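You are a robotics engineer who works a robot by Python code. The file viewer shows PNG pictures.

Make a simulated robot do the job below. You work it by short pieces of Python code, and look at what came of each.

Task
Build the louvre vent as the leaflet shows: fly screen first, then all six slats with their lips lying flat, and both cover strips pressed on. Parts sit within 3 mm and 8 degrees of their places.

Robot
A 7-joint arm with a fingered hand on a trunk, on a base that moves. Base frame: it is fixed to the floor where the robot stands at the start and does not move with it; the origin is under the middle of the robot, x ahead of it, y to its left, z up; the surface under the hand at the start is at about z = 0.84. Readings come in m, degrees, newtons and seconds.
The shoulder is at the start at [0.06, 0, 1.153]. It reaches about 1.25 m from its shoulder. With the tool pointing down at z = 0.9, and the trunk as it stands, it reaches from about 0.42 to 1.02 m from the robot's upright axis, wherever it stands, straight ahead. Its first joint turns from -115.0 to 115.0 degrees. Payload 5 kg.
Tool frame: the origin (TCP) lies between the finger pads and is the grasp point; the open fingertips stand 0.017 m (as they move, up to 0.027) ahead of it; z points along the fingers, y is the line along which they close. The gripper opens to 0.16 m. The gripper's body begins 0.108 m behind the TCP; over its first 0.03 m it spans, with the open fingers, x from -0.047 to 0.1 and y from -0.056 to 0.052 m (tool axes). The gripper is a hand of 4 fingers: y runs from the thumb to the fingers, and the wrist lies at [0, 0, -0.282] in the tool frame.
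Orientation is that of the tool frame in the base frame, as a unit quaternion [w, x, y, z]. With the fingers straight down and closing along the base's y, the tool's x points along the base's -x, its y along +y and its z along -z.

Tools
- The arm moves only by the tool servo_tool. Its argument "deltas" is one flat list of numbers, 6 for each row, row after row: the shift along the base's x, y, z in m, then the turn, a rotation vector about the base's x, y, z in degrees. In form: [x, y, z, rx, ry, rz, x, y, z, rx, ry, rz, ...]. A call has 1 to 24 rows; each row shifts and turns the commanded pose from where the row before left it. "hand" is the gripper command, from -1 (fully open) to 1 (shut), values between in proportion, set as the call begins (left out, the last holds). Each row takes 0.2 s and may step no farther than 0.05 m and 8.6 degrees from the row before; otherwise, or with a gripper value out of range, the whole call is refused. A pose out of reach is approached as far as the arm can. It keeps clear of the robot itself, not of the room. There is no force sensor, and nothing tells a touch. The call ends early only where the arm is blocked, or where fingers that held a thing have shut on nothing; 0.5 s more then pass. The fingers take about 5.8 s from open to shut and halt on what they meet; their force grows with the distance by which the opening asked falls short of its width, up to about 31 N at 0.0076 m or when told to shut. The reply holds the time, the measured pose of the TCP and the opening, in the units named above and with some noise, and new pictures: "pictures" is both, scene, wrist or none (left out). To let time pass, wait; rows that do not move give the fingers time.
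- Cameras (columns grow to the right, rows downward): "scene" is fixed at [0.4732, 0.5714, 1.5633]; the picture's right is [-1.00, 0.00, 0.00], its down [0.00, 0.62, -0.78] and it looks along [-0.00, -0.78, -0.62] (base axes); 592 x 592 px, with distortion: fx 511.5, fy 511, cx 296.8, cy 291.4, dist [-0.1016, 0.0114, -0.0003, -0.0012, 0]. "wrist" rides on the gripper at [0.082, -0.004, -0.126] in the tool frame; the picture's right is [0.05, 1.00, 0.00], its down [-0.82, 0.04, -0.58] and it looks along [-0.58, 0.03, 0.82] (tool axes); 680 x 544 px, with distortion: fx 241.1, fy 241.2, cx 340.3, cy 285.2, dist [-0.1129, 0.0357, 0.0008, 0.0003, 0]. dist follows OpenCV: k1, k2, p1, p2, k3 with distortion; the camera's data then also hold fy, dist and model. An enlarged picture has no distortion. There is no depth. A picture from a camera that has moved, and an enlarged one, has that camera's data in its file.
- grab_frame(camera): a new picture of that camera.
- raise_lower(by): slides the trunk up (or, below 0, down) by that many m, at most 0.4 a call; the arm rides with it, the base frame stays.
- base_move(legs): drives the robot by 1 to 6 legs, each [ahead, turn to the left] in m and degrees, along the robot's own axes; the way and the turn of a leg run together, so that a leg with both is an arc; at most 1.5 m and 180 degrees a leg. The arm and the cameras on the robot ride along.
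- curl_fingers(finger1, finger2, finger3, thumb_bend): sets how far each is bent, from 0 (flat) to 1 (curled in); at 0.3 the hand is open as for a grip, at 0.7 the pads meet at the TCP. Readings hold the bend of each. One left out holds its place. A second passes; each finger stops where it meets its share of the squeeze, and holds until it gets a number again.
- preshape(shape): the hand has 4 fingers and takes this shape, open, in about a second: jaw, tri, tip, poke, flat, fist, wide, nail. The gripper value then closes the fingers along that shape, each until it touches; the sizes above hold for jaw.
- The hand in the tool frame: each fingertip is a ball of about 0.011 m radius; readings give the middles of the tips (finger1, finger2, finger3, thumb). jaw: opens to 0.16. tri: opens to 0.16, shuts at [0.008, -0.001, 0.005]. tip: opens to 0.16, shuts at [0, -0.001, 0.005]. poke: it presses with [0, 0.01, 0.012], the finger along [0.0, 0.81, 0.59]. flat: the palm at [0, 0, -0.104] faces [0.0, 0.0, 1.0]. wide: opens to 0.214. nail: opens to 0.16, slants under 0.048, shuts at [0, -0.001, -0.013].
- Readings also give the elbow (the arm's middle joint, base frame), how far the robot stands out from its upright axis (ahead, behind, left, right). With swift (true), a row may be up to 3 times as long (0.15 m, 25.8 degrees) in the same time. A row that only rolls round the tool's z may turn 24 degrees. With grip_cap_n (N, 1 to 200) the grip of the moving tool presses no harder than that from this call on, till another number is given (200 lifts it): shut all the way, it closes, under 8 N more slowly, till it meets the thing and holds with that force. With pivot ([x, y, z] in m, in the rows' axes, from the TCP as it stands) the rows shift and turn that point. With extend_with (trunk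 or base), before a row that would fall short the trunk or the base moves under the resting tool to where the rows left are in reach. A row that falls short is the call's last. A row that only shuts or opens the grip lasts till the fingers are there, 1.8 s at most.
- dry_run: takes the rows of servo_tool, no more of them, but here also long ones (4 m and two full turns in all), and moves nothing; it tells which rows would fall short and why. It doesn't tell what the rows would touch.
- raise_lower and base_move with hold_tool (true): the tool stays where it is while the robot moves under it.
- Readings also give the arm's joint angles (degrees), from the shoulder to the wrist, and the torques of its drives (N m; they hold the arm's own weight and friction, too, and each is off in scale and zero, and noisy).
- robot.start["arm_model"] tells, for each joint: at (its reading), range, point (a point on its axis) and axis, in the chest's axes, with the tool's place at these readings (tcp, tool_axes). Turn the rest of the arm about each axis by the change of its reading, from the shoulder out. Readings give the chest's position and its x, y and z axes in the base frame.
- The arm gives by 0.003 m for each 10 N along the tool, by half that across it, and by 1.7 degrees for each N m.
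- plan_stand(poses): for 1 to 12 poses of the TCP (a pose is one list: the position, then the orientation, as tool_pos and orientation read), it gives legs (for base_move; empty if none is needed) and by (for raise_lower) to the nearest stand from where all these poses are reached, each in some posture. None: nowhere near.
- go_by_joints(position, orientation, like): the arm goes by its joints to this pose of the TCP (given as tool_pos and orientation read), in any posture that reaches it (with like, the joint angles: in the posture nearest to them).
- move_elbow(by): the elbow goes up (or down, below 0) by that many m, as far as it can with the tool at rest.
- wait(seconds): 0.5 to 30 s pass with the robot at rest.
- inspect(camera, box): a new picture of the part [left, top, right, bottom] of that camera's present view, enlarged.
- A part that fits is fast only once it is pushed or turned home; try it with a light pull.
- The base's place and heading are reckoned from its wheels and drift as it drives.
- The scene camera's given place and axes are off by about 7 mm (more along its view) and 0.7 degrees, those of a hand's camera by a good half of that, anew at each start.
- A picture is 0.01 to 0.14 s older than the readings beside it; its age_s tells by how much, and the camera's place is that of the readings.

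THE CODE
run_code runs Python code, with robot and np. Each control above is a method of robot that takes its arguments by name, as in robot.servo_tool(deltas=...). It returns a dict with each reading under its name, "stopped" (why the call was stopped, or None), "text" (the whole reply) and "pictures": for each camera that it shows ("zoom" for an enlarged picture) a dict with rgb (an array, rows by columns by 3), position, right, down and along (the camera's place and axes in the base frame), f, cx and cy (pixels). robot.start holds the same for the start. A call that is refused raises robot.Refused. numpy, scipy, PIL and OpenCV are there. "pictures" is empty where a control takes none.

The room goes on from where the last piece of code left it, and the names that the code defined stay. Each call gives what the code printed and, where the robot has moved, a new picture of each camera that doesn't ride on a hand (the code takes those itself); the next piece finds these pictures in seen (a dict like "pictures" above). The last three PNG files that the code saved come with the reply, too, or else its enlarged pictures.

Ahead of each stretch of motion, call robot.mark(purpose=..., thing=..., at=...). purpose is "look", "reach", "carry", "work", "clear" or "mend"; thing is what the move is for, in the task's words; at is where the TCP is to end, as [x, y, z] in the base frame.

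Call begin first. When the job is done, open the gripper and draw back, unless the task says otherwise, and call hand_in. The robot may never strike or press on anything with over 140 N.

Request:
begin()

```text
The code runs in /workdir/runs/start0.
t: 0.0
tool_pos: [0.1381, -0.5659, 1.095]
orientation: [-0.001, 0.0, 1.0, 0.0]
width: 0.16
shape: jaw
bend: [0.3, 0.3, 0.3, 0.3]
fingertips: [[0.0302, 0.0903, 0.0072], [0.0001, 0.0899, 0.0077], [-0.029, 0.0903, 0.0067], [-0.0004, -0.0919, 0.0045]]
joint angles: [28.5, 33.0, -70.6, 111.3, -144.4, -61.7, -24.4]
joint torques: [-0.12, -24.66, -14.44, -8.74, 0.01, -0.1, -0.02]
elbow: [0.2889, -0.1696, 1.5619]
trunk travel left (down, up): [-0.508, 0.482]
robot x, y, heading: [0.0027, -0.0003, -0.1]
stands out: [0.379, 0.31, 0.35, 0.675]
chest position: [-0.0007, 0.0003, 1.1533]
chest axes: [[1.0, 0.0, 0.0], [0.0, 1.0, 0.0001], [0.0, -0.0001, 1.0]]
at 0 s; pictures: scene
```

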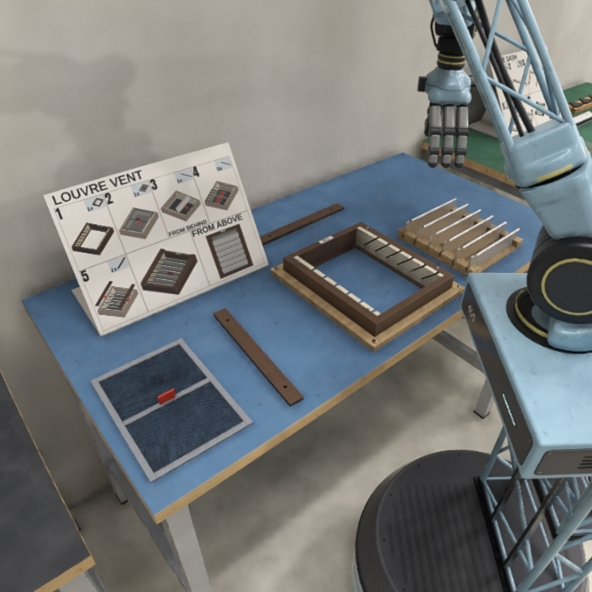

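```python
from PIL import Image
import json
print({k:(v if k!='pictures' else list(v)) for k,v in robot.start.items()})
def save(p,name): Image.fromarray(p['rgb']).save(name)
r=robot.inspect(camera='scene',box=[35,130,275,340]); save(r['pictures']['zoom'],'a.png'); print(r['text']); print({k:v for k,v in r['pictures']['zoom'].items() if k!='rgb'}, r['pictures']['zoom']['rgb'].shape)
r=robot.inspect(camera='scene',box=[265,190,475,360]); save(r['pictures']['zoom'],'b.png')
r=robot.inspect(camera='scene',box=[390,175,530,290]); save(r['pictures']['zoom'],'c.png')
```

```text
{'stopped': None, 'text': 't: 0.0\ntool_pos: [0.1381, -0.5659, 1.095]\norientation: [-0.001, 0.0, 1.0, 0.0]\nwidth: 0.16\nshape: jaw\nbend: [0.3, 0.3, 0.3, 0.3]\nfingertips: [[0.0302, 0.0903, 0.0072], [0.0001, 0.0899, 0.0077], [-0.029, 0.0903, 0.0067], [-0.0004, -0.0919, 0.0045]]\njoint angles: [28.5, 33.0, -70.6, 111.3, -144.4, -61.7, -24.4]\njoint torques: [-0.12, -24.66, -14.44, -8.74, 0.01, -0.1, -0.02]\nelbow: [0.2889, -0.1696, 1.5619]\ntrunk travel left (down, up): [-0.508, 0.482]\nrobot x, y, heading: [0.0027, -0.0003, -0.1]\nstands out: [0.379, 0.31, 0.35, 0.675]\nchest position: [-0.0007, 0.0003, 1.1533]\nchest axes: [[1.0, 0.0, 0.0], [0.0, 1.0, 0.0001], [0.0, -0.0001, 1.0]]', 't': 0.0, 'tool_pos': [0.1381, -0.5659, 1.095], 'orientation': [-0.001, 0.0, 1.0, 0.0], 'width': 0.16, 'shape': 'jaw', 'bend': [0.3, 0.3, 0.3, 0.3], 'fingertips': [[0.0302, 0.0903, 0.0072], [0.0001, 0.0899, 0.0077], [-0.029, 0.0903, 0.0067], [-0.0004, -0.0919, 0.0045]], 'joint angles': [28.5, 33.0, -70.6, 111.3, -144.4, -61.7, -24.4], 'joint torques': [-0.12, -24.66, -14.44, -8.74, 0.01, -0.1, -0.02], 'elbow': [0.2889, -0.1696, 1.5619], 'trunk travel left (down, up)': [-0.508, 0.482], 'robot x, y, heading': [0.0027, -0.0003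, -0.1], 'stands out': [0.379, 0.31, 0.35, 0.675], 'chest position': [-0.0007, 0.0003, 1.1533], 'chest axes': [[1.0, 0.0, 0.0], [0.0, 1.0, 0.0001], [0.0, -0.0001, 1.0]], 'pictures': ['scene', 'wrist'], 'arm_model': {'at': [28.5, 33.01, -70.55, 111.27, -144.37, -61.75, -24.41], 'range': [[-112.0, 112.0], [-18.0, 155.0], [-147.0, 147.0], [2.0, 147.0], [-164.0, 164.0], [-115.0, 115.0], [-172.0, 172.0]], 'point': [[0.06, 0.0001, -0.0999], [0.06, 0.0002, 0.0001], [0.1316, -0.0388, 0.1257], [0.2901, -0.1711, 0.4109], [0.2524, -0.3149, 0.3721], [0.1382, -0.5663, 0.2238], [0.1382, -0.5663, 0.1538]], 'axis': [[0.0, -0.0001, -1.0], [0.4772, 0.8788, -0.0001], [0.4787, -0.2598, 0.8387], [0.8538, -0.0849, -0.5136], [-0.3644, -0.8021, -0.4731], [-0.9106, 0.4134, 0.0004], [-0.0005, -0.0001, -1.0]], 'slides': [False, False, False, False, False, False, False], 'tcp': [0.1381, -0.5663, -0.0579], 'tool_axes': [[-1.0, 0.0002, 0.0005], [0.0002, 1.0, -0.0001], [-0.0005, -0.0001, -1.0]]}}
2.37 times; it has an f, cx and cy of its own
{'position': array([0.4732, 0.5714, 1.5633]), 'right': array([-1.e+00,  9.e-04,  0.e+00]), 'down': array([ 5.000e-04,  6.244e-01, -7.811e-01]), 'along': array([-7.000e-04, -7.811e-01, -6.244e-01]), 'f': 1213.1, 'cx': 643.6, 'cy': 435.3, 'age_s': 0.091} (592, 592, 3)
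at 0 s; pictures: a.png, b.png, c.png
```

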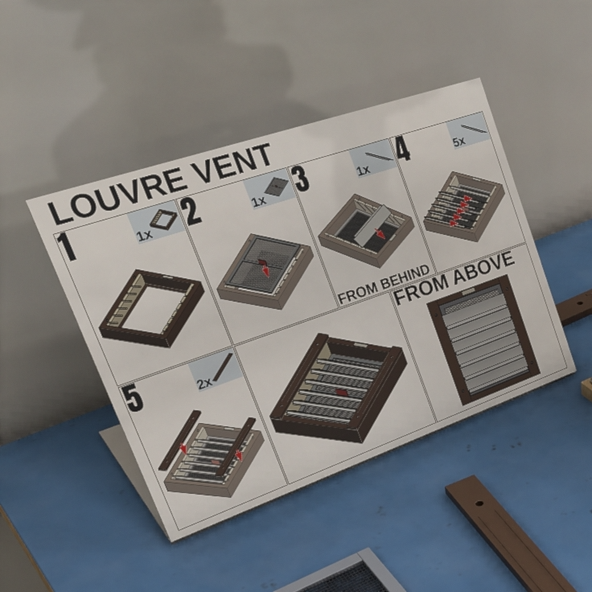

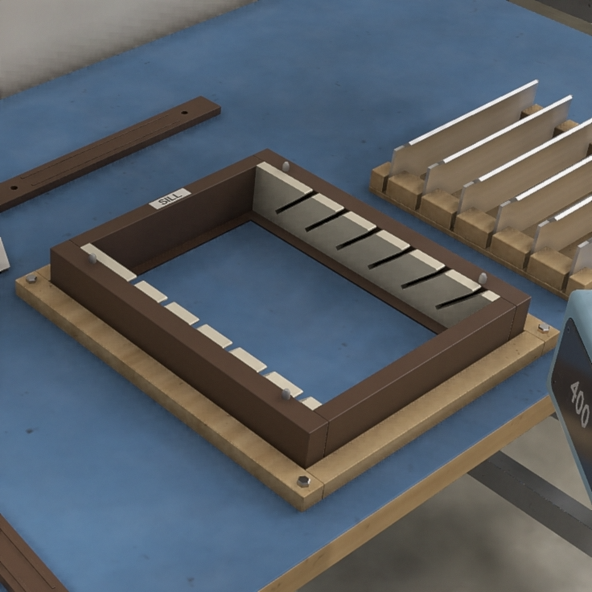

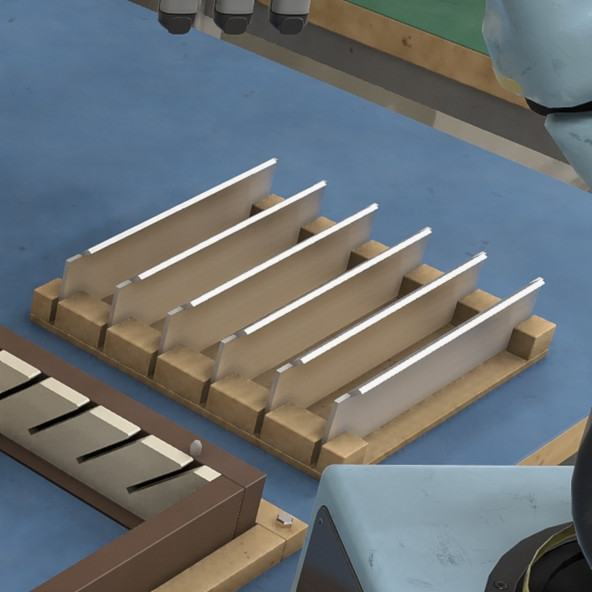

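```python
def zoom(box,name,cam='scene',up=None):
    r=robot.inspect(camera=cam,box=box); p=r['pictures']['zoom']
    im=Image.fromarray(p['rgb'])
    if up: im=im.resize((int(im.width*up),int(im.height*up)),Image.LANCZOS)
    im.save(name); return p
zoom([150,160,250,240],'a.png',up=1.6)
zoom([130,215,260,305],'b.png',up=1.6)
zoom([60,180,160,270],'c.png',up=1.6)
```

```text
at 0 s; pictures: a.png, b.png, c.png
```

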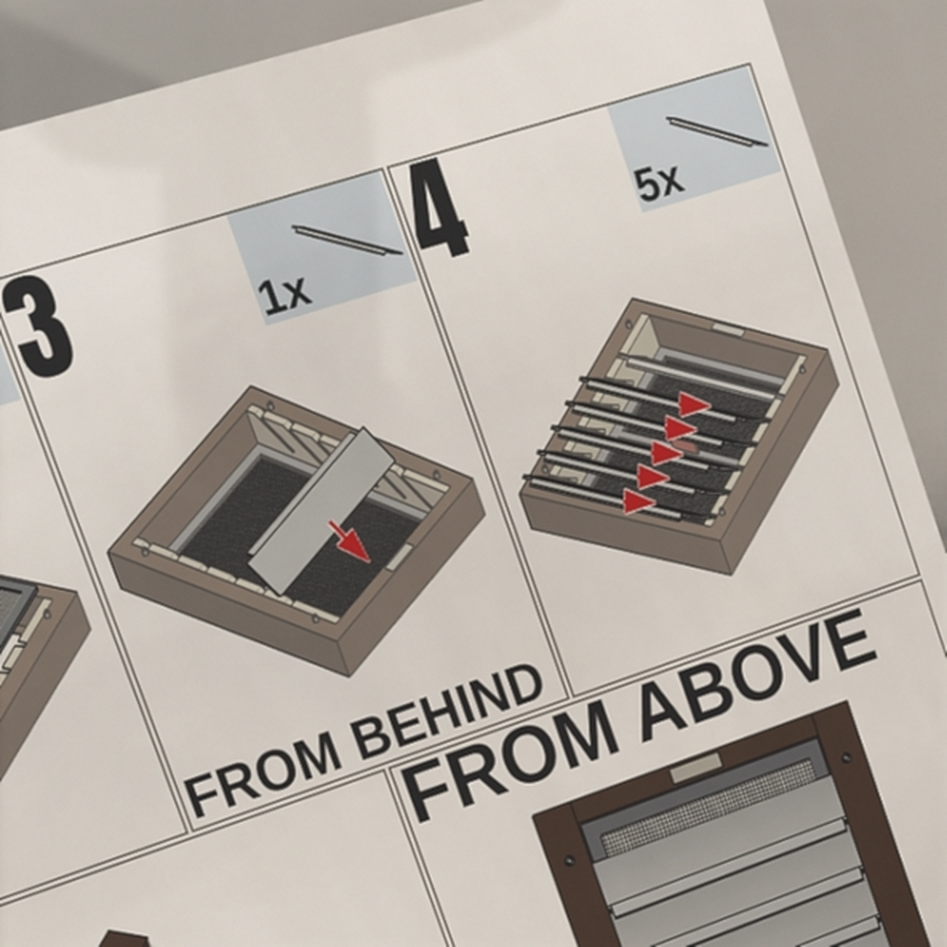

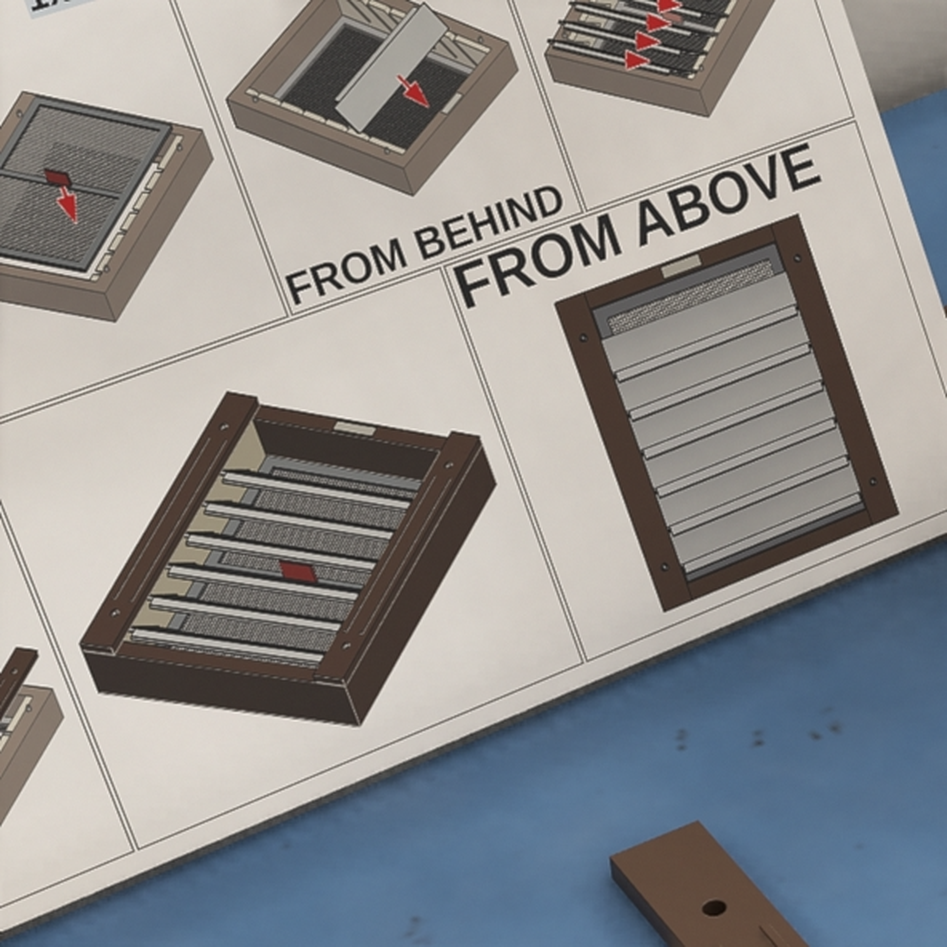

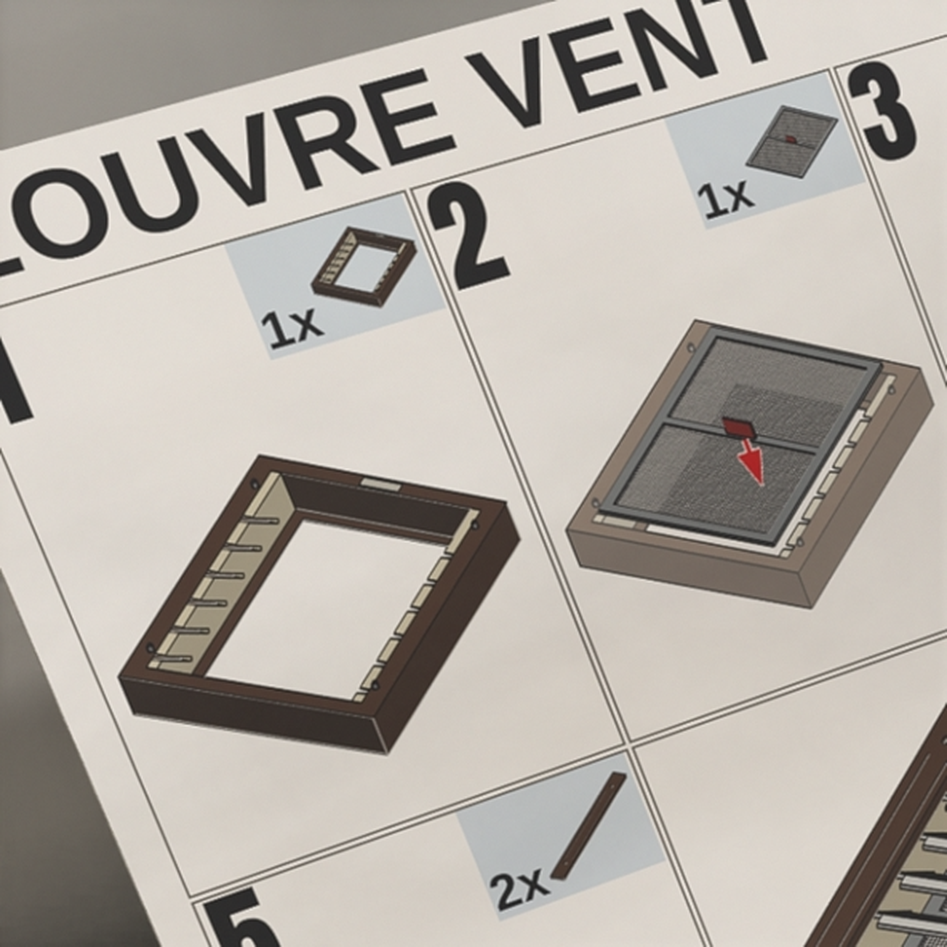

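```python
zoom([75,250,155,330],'a.png',up=1.6)
zoom([398,195,478,275],'b.png',up=1.6)
r=robot.grab_frame(camera='wrist'); p=r['pictures']['wrist']; save(p,'c.png'); print({k:v for k,v in p.items() if k!='rgb'})
```

```text
{'position': array([ 0.0565, -0.5703,  1.2198]), 'right': array([-5.020e-02,  9.988e-01, -7.000e-04]), 'down': array([0.8167, 0.0414, 0.5755]), 'along': array([ 0.5748,  0.0283, -0.8178]), 'f': 241.1, 'cx': 340.3, 'cy': 285.2, 'fy': 241.2, 'dist': array([-0.1129,  0.0357,  0.0008,  0.0003,  0.    ]), 'model': 'radial', 'age_s': 0.048}
at 0 s; pictures: a.png, b.png, c.png
```

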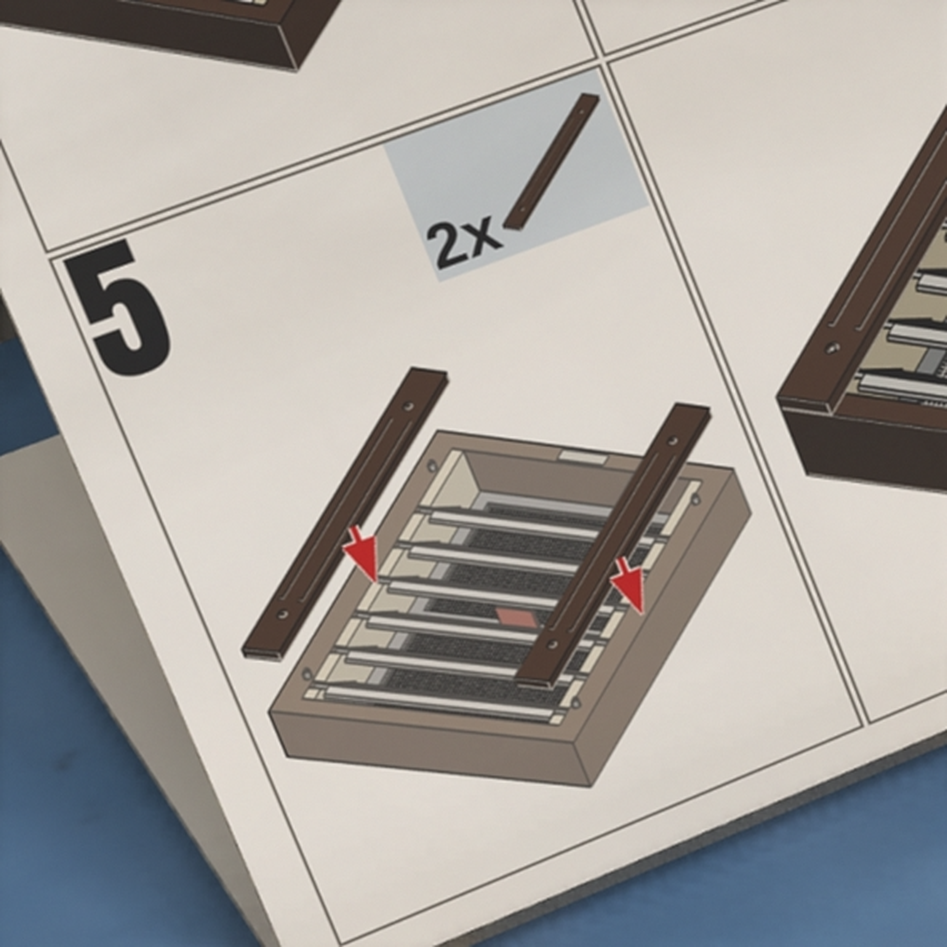

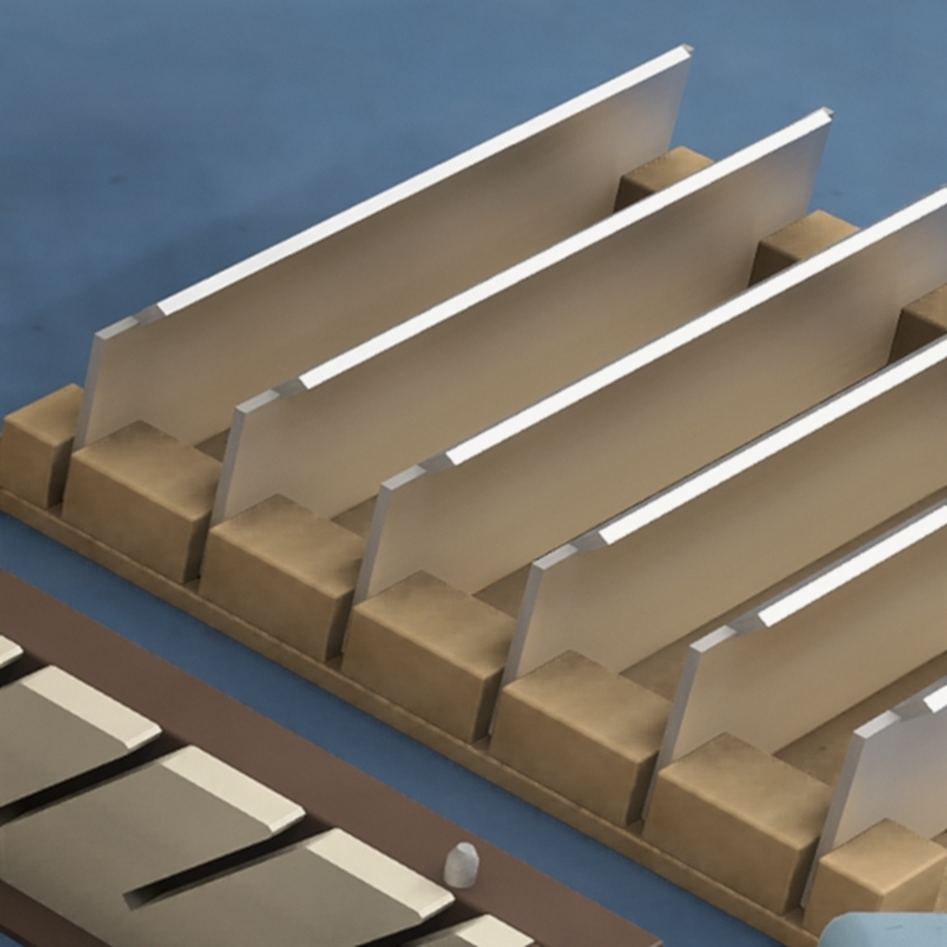

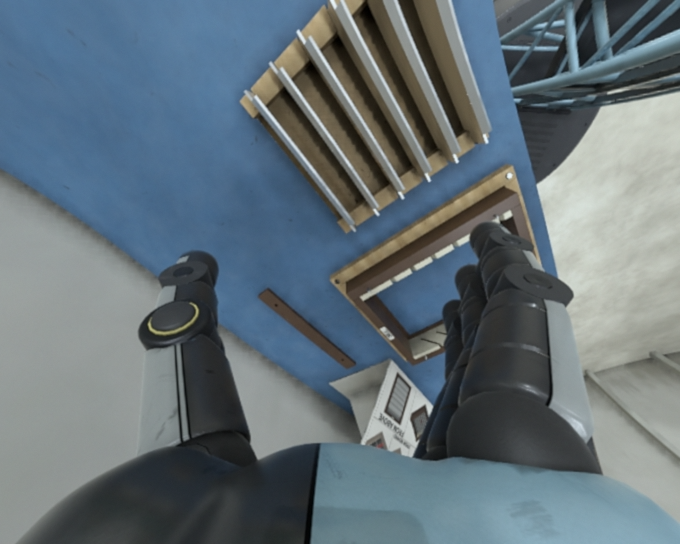

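```python
W0=p
Z={}
Z['w1']=zoom([230,0,380,130],'a.png',cam='wrist',up=1.5)
Z['w2']=zoom([325,110,505,250],'b.png',cam='wrist',up=1.5)
Z['s1']=zoom([455,195,535,275],'c.png',up=1.6)
print({k:v for k,v in Z['w1'].items() if k!='rgb'},Z['w1']['rgb'].shape)
```

```text
{'position': array([ 0.0565, -0.5703,  1.2198]), 'right': array([-5.020e-02,  9.988e-01, -7.000e-04]), 'down': array([0.8167, 0.0414, 0.5755]), 'along': array([ 0.5748,  0.0283, -0.8178]), 'f': 870.9, 'cx': 479.8, 'cy': 1133.6, 'age_s': 0.048} (545, 680, 3)
at 0 s; pictures: a.png, b.png, c.png
```

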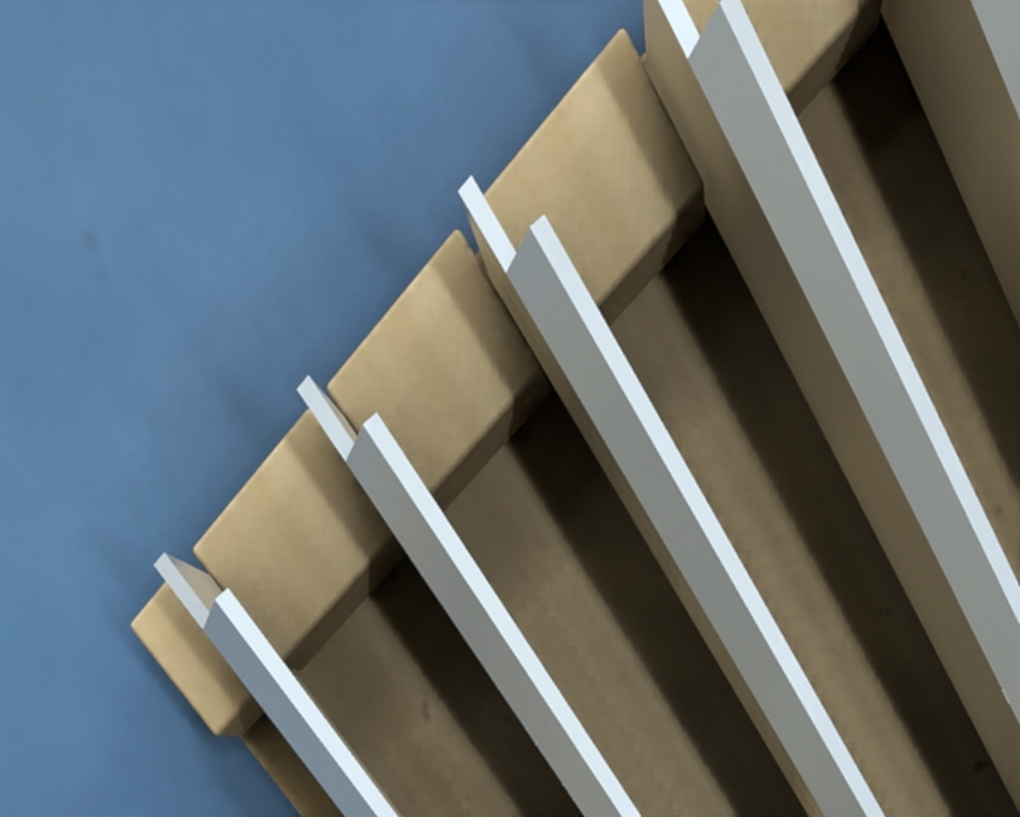

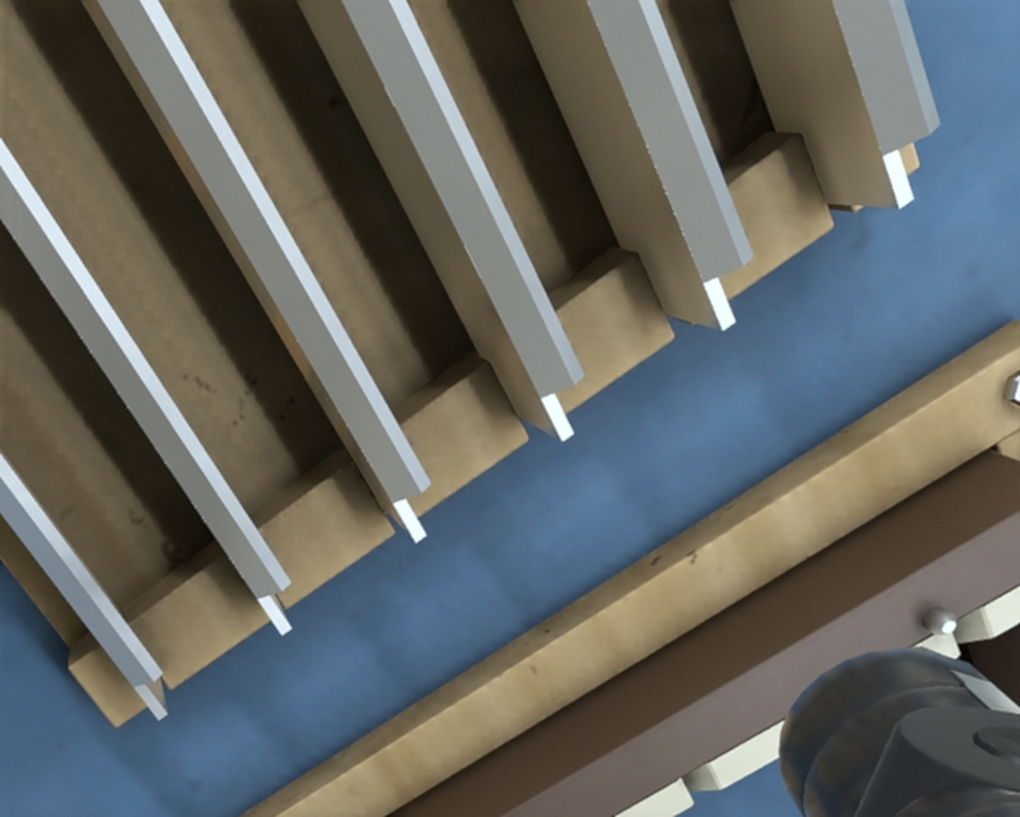

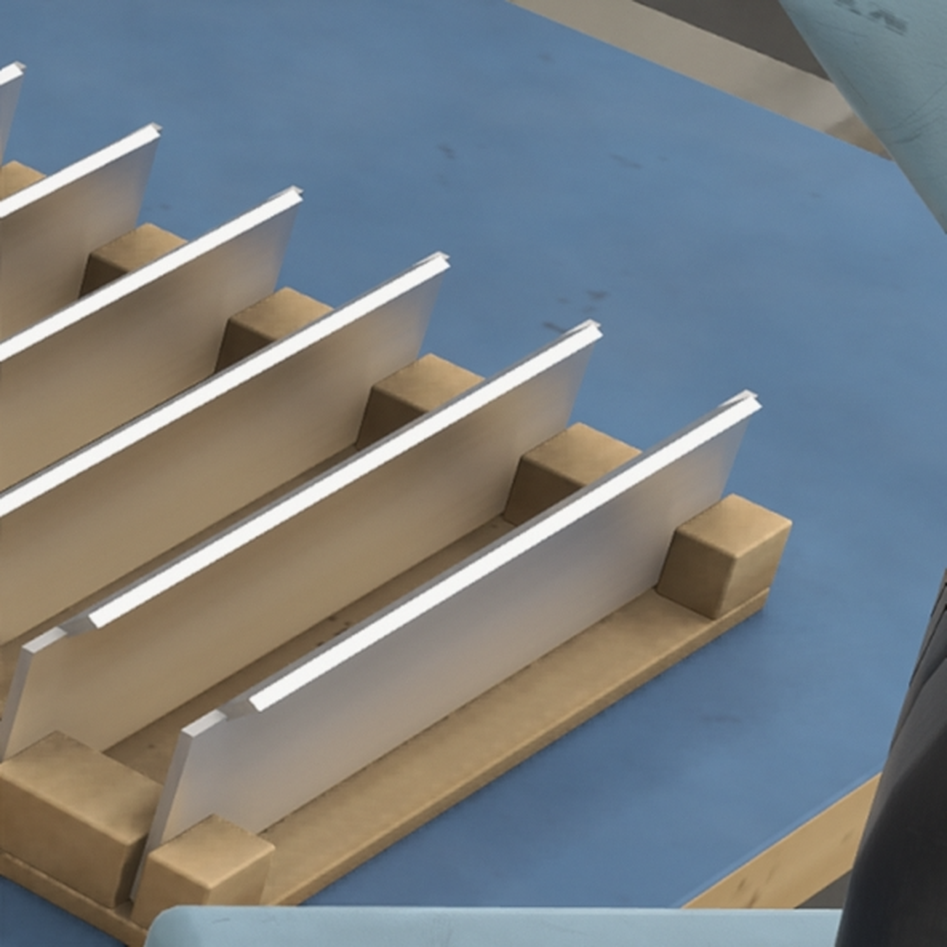

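```python
import cv2, time
from scipy.spatial.transform import Rotation as Rot
from scipy.optimize import least_squares
np.set_printoptions(precision=4,suppress=True,linewidth=150)
def camR(p): return np.array([p['right'],p['down'],p['along']]).T
def ray(p,uv):
    uv=np.array(uv,float)
    if p.get('dist') is not None:
        K=np.array([[p['f'],0,p['cx']],[0,p.get('fy',p['f']),p['cy']],[0,0,1]])
        xy=cv2.undistortPointsIter(uv.reshape(1,1,2),K,np.array(p['dist']),None,None,(3,100,1e-9)).ravel()
    else: xy=np.array([(uv[0]-p['cx'])/p['f'],(uv[1]-p['cy'])/p['f']])
    d=camR(p)@np.array([xy[0],xy[1],1]); return np.array(p['position']),d/np.linalg.norm(d)
def onz(p,uv,z):
    o,d=ray(p,uv); return o+d*(z-o[2])/d[2]
def proj(p,P):
    P=np.atleast_2d(np.array(P,float)); c=(P-p['position'])@camR(p); x=c[:,0]/c[:,2]; y=c[:,1]/c[:,2]
    if p.get('dist') is not None:
        k1,k2,p1,p2,k3=p['dist']; r2=x*x+y*y; s=1+k1*r2+k2*r2**2+k3*r2**3
        x,y=x*s+2*p1*x*y+p2*(r2+2*x*x), y*s+p1*(r2+2*y*y)+2*p2*x*y
    return np.squeeze(np.stack([p['cx']+p['f']*x,p['cy']+p.get('fy',p['f'])*y],1))
def tri(rays):
    A=np.zeros((3,3));b=np.zeros(3)
    for o,d in rays:
        M=np.eye(3)-np.outer(d,d);A+=M;b+=M@o
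    P=np.linalg.solve(A,b)
    return P,[float(np.linalg.norm(np.cross(P-o,d))) for o,d in rays]
S0=robot.start['pictures']['scene']
print({k:v for k,v in S0.items() if k!='rgb'})
Z['sA']=zoom([265,205,365,305],'a.png',up=1.6)
Z['sB']=zoom([335,200,435,300],'b.png',up=1.6)
Z['sC']=zoom([335,255,435,355],'c.png',up=1.6)
for uv in [(91,381),(181,340),(252,421),(152,481),(166,400),(214,314),(224,308),(302,397),(291,404),(338,204),(343,207),(262,240),(22,302),(155,514),(405,152)]:
    print(uv,onz(S0,uv,0.845))
```

```text
{'position': array([0.4732, 0.5714, 1.5633]), 'right': array([-1.    ,  0.0009,  0.    ]), 'down': array([ 0.0005,  0.6244, -0.7811]), 'along': array([-0.0007, -0.7811, -0.6244]), 'f': 511.5, 'cx': 296.8, 'cy': 291.4, 'fy': 511.0, 'dist': array([-0.1016,  0.0114, -0.0003, -0.0012,  0.    ]), 'model': 'radial', 'age_s': 0.091}
(91, 381) [ 0.858  -0.0583  0.845 ]
(181, 340) [ 0.7064 -0.17    0.845 ]
(252, 421) [0.5495 0.0295 0.845 ]
(152, 481) [0.6984 0.1467 0.845 ]
(166, 400) [ 0.7069 -0.0154  0.845 ]
(214, 314) [ 0.6493 -0.2499  0.845 ]
(224, 308) [ 0.63   -0.2697  0.845 ]
(302, 397) [ 0.4633 -0.0235  0.845 ]
(291, 404) [ 0.4829 -0.0076  0.845 ]
(338, 204) [ 0.3535 -0.7298  0.845 ]
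(343, 207) [ 0.3404 -0.7124  0.845 ]
(262, 240) [ 0.5619 -0.5395  0.845 ]
(22, 302) [ 1.0917 -0.2892  0.845 ]
(155, 514) [0.6827 0.2015 0.845 ]
(405, 152) [ 0.0949 -1.1045  0.845 ]
at 0 s; pictures: a.png, b.png, c.png
```

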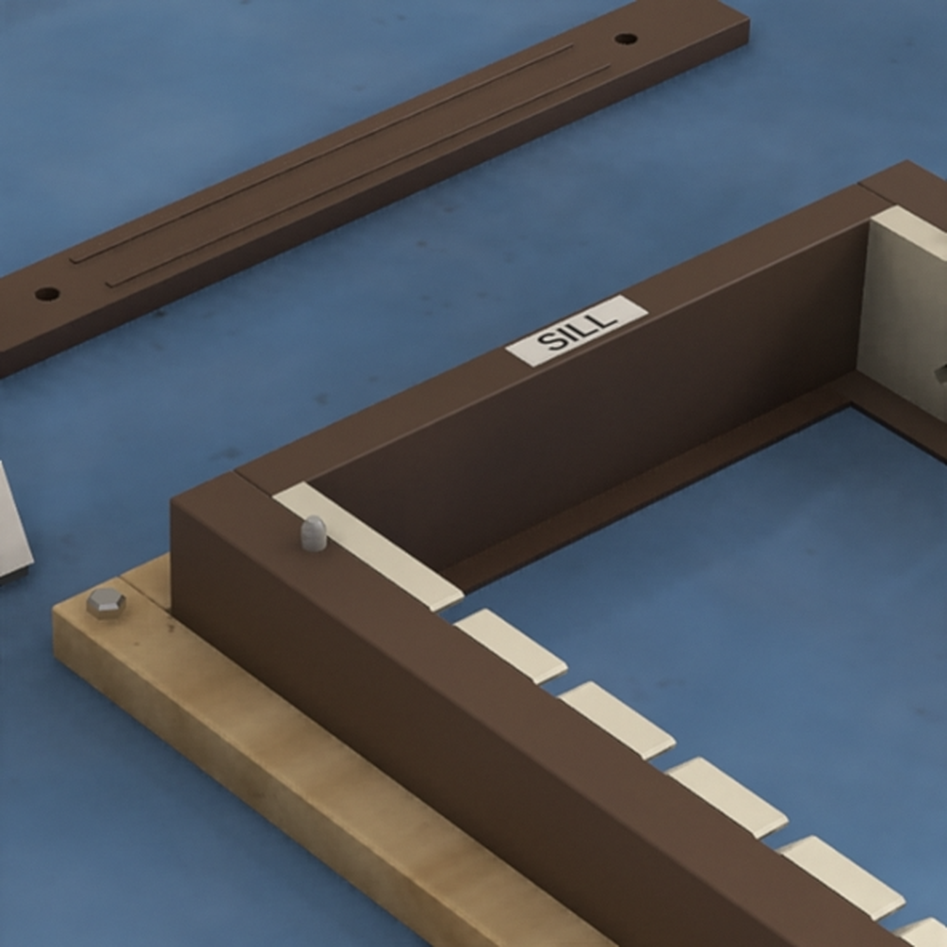

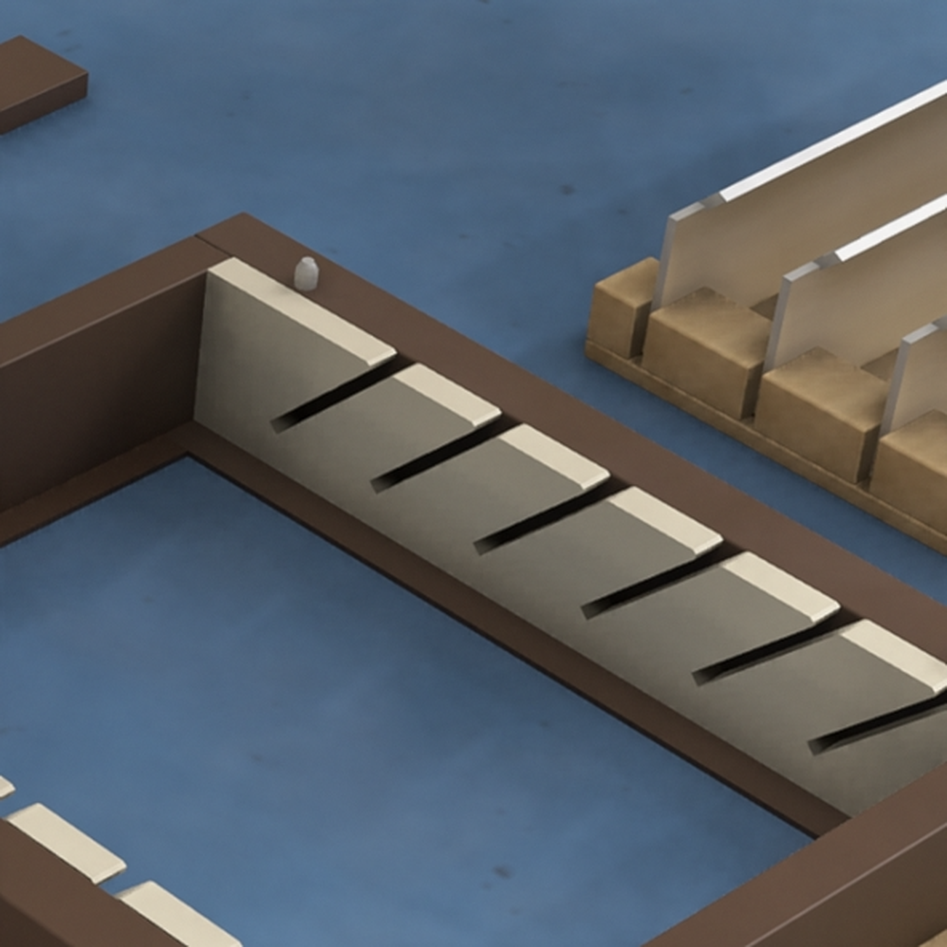

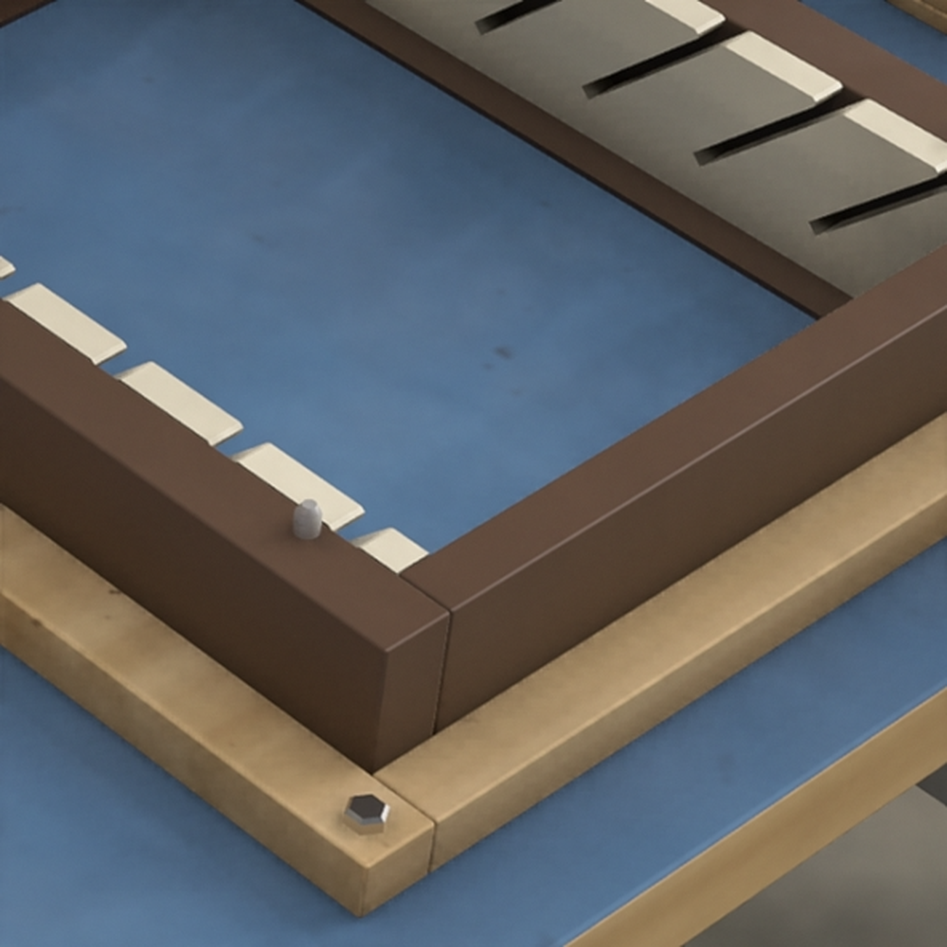

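```python
def upsc(p,up):
    q=dict(p); h,w=p['rgb'].shape[:2]; W,H=int(w*up),int(h*up)
    q['rgb']=np.array(Image.fromarray(p['rgb']).resize((W,H),Image.LANCZOS))
    q['f']=p['f']*W/w; q['fy']=p.get('fy',p['f'])*H/h; q['cx']=(p['cx']+.5)*W/w-.5; q['cy']=(p['cy']+.5)*H/h-.5
    return q
for k in Z: Z[k]=upsc(Z[k],1.5 if k[0]=='w' else 1.6)
def zoom(box,name=None,cam='scene',up=None):
    if up is None: up=1.6 if cam=='scene' else 1.5
    r=robot.inspect(camera=cam,box=[int(round(b)) for b in box]); p=upsc(r['pictures']['zoom'],up); p['cam']=cam
    if name: save(p,name)
    return p
Z['sD']=zoom([385,225,485,325],'a.png')
Z['w3']=zoom([320,245,460,375],'b.png',cam='wrist')
Z['w4']=zoom([420,150,550,270],'c.png',cam='wrist')
```

```text
at 0 s; pictures: a.png, b.png, c.png
```

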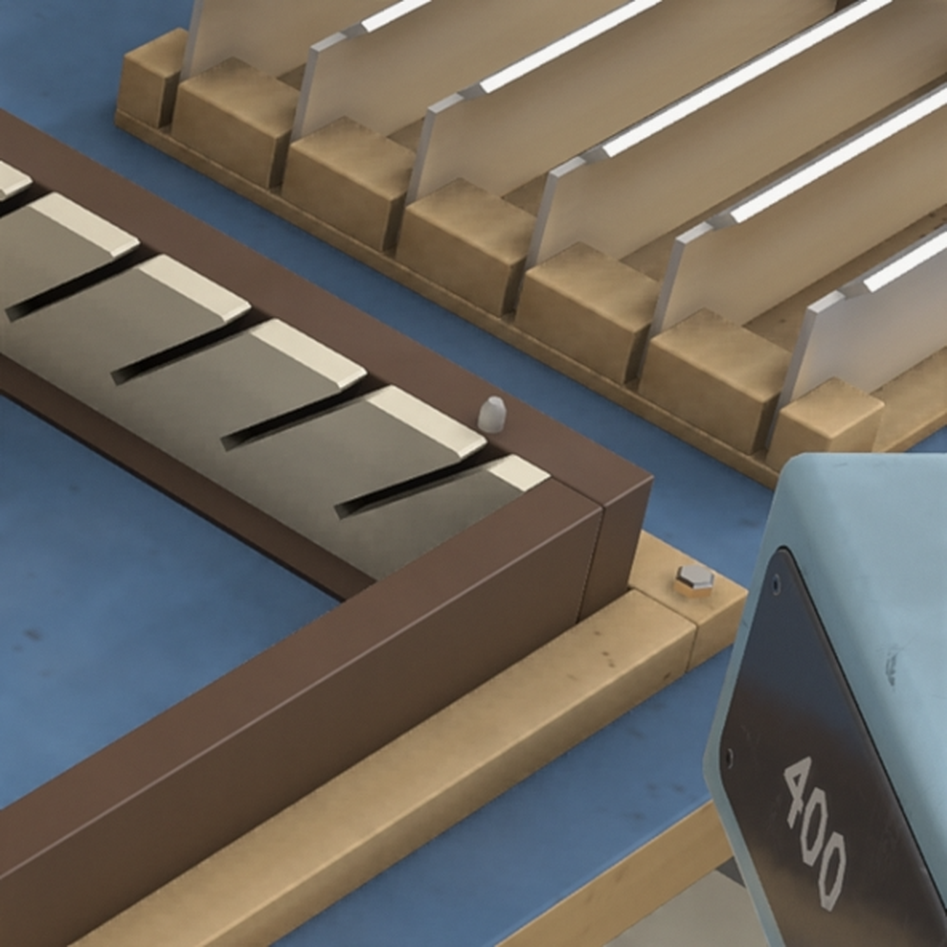

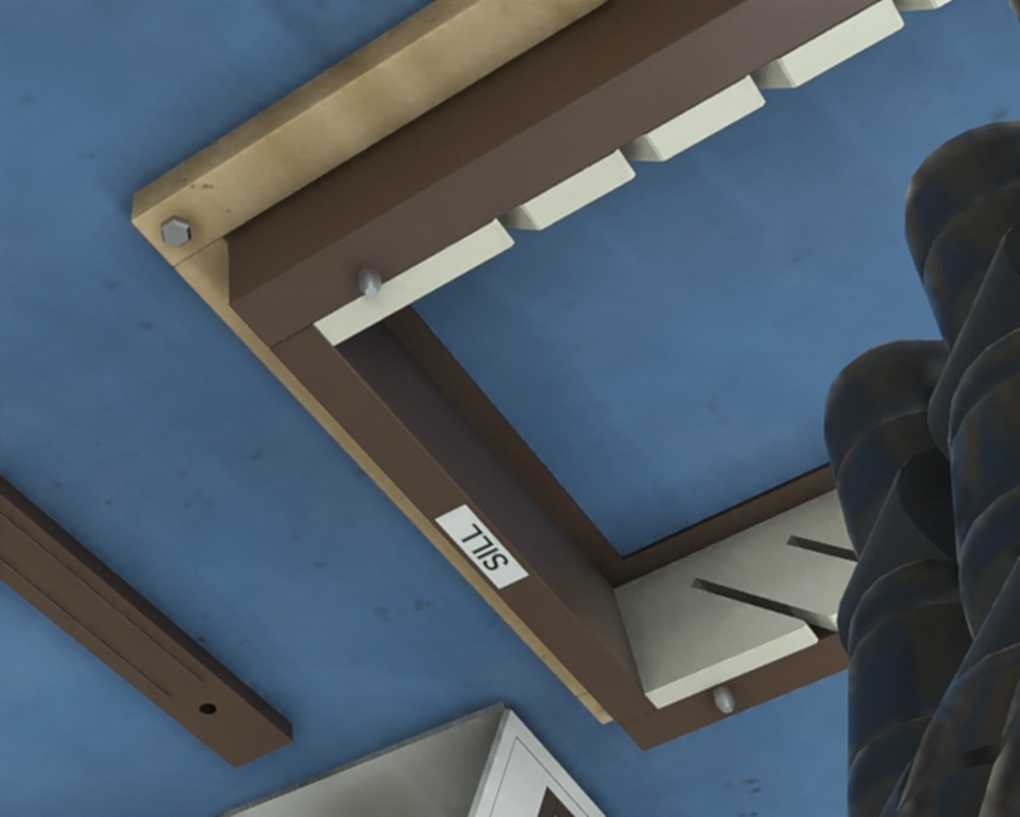

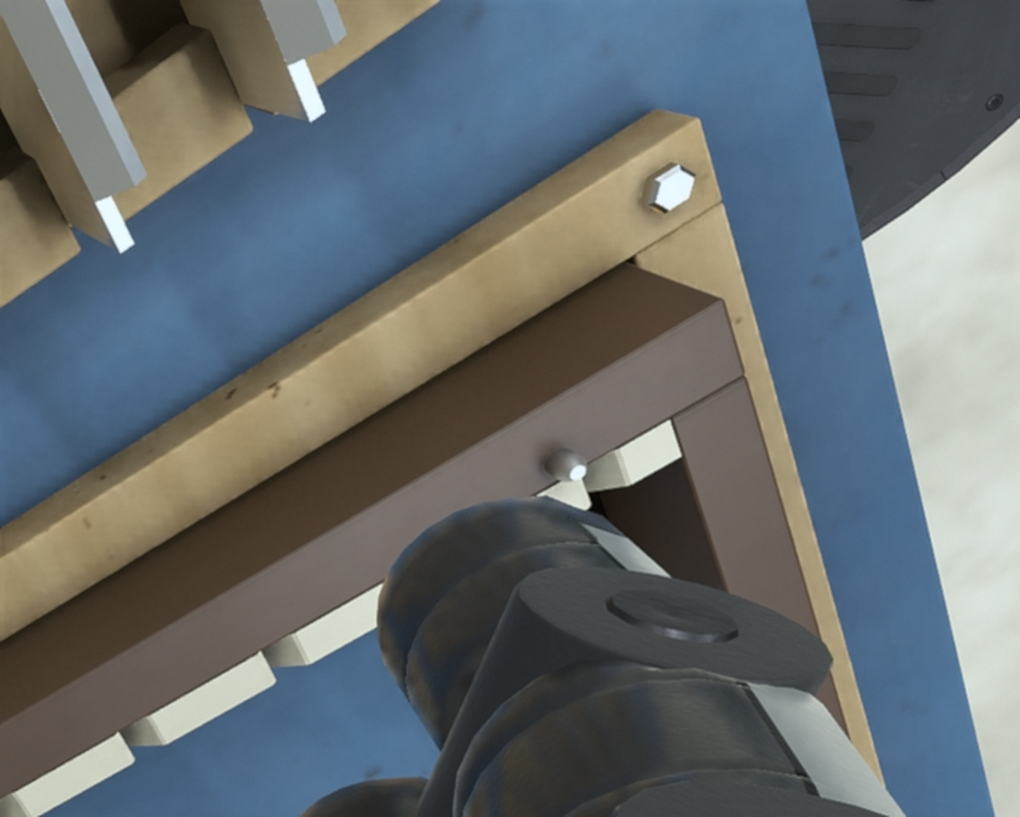

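```python
obs={
'FL':[('sA',171,499),('w3',644,750)],
'FR':[('sA',907,160),('w3',230,304)],
'NR':[('sD',653,477),('w4',723,299)],
'NL':[('sC',386,652)],
'cFRi':[('sB',208,270),('w3',333,345)],
'cFRo':[('sB',233,257),('w3',313,324)],
'cFLi':[('sA',304,482),('w3',645,694)],
'cFLo':[('sA',273,496),('w3',659,709)],
'cNRi':[('sD',526,491),('w4',682,457)],
'cNRo':[('sD',551,476),('w4',670,419)],
'cNLi':[('sC',429,553)],'cNLo':[('sC',398,573)],
'pFL':[('sA',314,518),('w3',727,709)],
'pFR':[('sB',308,259),('w3',371,292)],
'pNR':[('sD',494,399),('w4',577,472)],
'pNL':[('sC',309,502)],
'boltNR':[('sD',695,575),('w4',674,188)],
'sl1L':[('sB',672,219),('w2',163,717)],
'sl2L':[('sB',787,278),('w2',286,632)],
'sl3L':[('sD',433,110),('w2',421,539)],
'sl4L':[('sD',554,174),('w2',568,437)],
'sl5L':[('sD',681,240),('w2',729,326)],
'sl6L':[('sD',813,309),('w2',906,204)],
'sl1R':[('s1',20,64),('w1',159,558)],
'sl2R':[('s1',156,126),('w1',302,382)],
'sl3R':[('s1',297,188),('w1',465,184)],
'hB1':[('sA',47,294),('w3',208,709)],
}
PT={}
for k,v in obs.items():
    if len(v)>1:
        PT[k],e=tri([ray(Z[a],(u,w)) for a,u,w in v]); print(k,PT[k],np.round(e,4))
Z['sE']=zoom([85,330,195,440],'a.png')
Z['sF']=zoom([140,370,260,490],'b.png')
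Z['sG']=zoom([205,300,315,410],'c.png')
```

```text
FL [ 0.5016 -0.387   0.8932] [0.0033 0.0033]
FR [ 0.3073 -0.5491  0.8919] [0.0026 0.0026]
NR [ 0.1205 -0.3242  0.8923] [0.0028 0.0028]
cFRi [ 0.32   -0.5186  0.8926] [0.0024 0.0024]
cFRo [ 0.3127 -0.5251  0.8926] [0.0025 0.0025]
cFLi [ 0.4695 -0.394   0.8936] [0.0031 0.0031]
cFLo [ 0.4769 -0.3874  0.894 ] [0.0031 0.0031]
cNRi [ 0.1529 -0.3172  0.8933] [0.0025 0.0025]
cNRo [ 0.1452 -0.3237  0.8929] [0.0027 0.0027]
pFL [ 0.467  -0.3681  0.901 ] [0.0032 0.0032]
pFR [ 0.2947 -0.5114  0.9004] [0.0025 0.0025]
pNR [ 0.1555 -0.3441  0.9005] [0.0029 0.0029]
boltNR [ 0.1044 -0.3243  0.8627] [0.003 0.003]
sl1L [ 0.1922 -0.5432  0.8941] [0.0022 0.0022]
sl2L [ 0.1668 -0.5129  0.8944] [0.0021 0.0021]
sl3L [ 0.1413 -0.4822  0.8946] [0.002 0.002]
sl4L [ 0.116  -0.4518  0.8946] [0.0023 0.0023]
sl5L [ 0.0907 -0.4214  0.8947] [0.0023 0.0023]
sl6L [ 0.0654 -0.391   0.8948] [0.0023 0.0023]
sl1R [ 0.0291 -0.6788  0.8936] [0.0017 0.0017]
sl2R [ 0.0037 -0.6486  0.8933] [0.0017 0.0017]
sl3R [-0.0214 -0.6178  0.8939] [0.0018 0.0018]
hB1 [ 0.5394 -0.5425  0.8526] [0.0034 0.0034]
at 0 s; pictures: a.png, b.png, c.png
```

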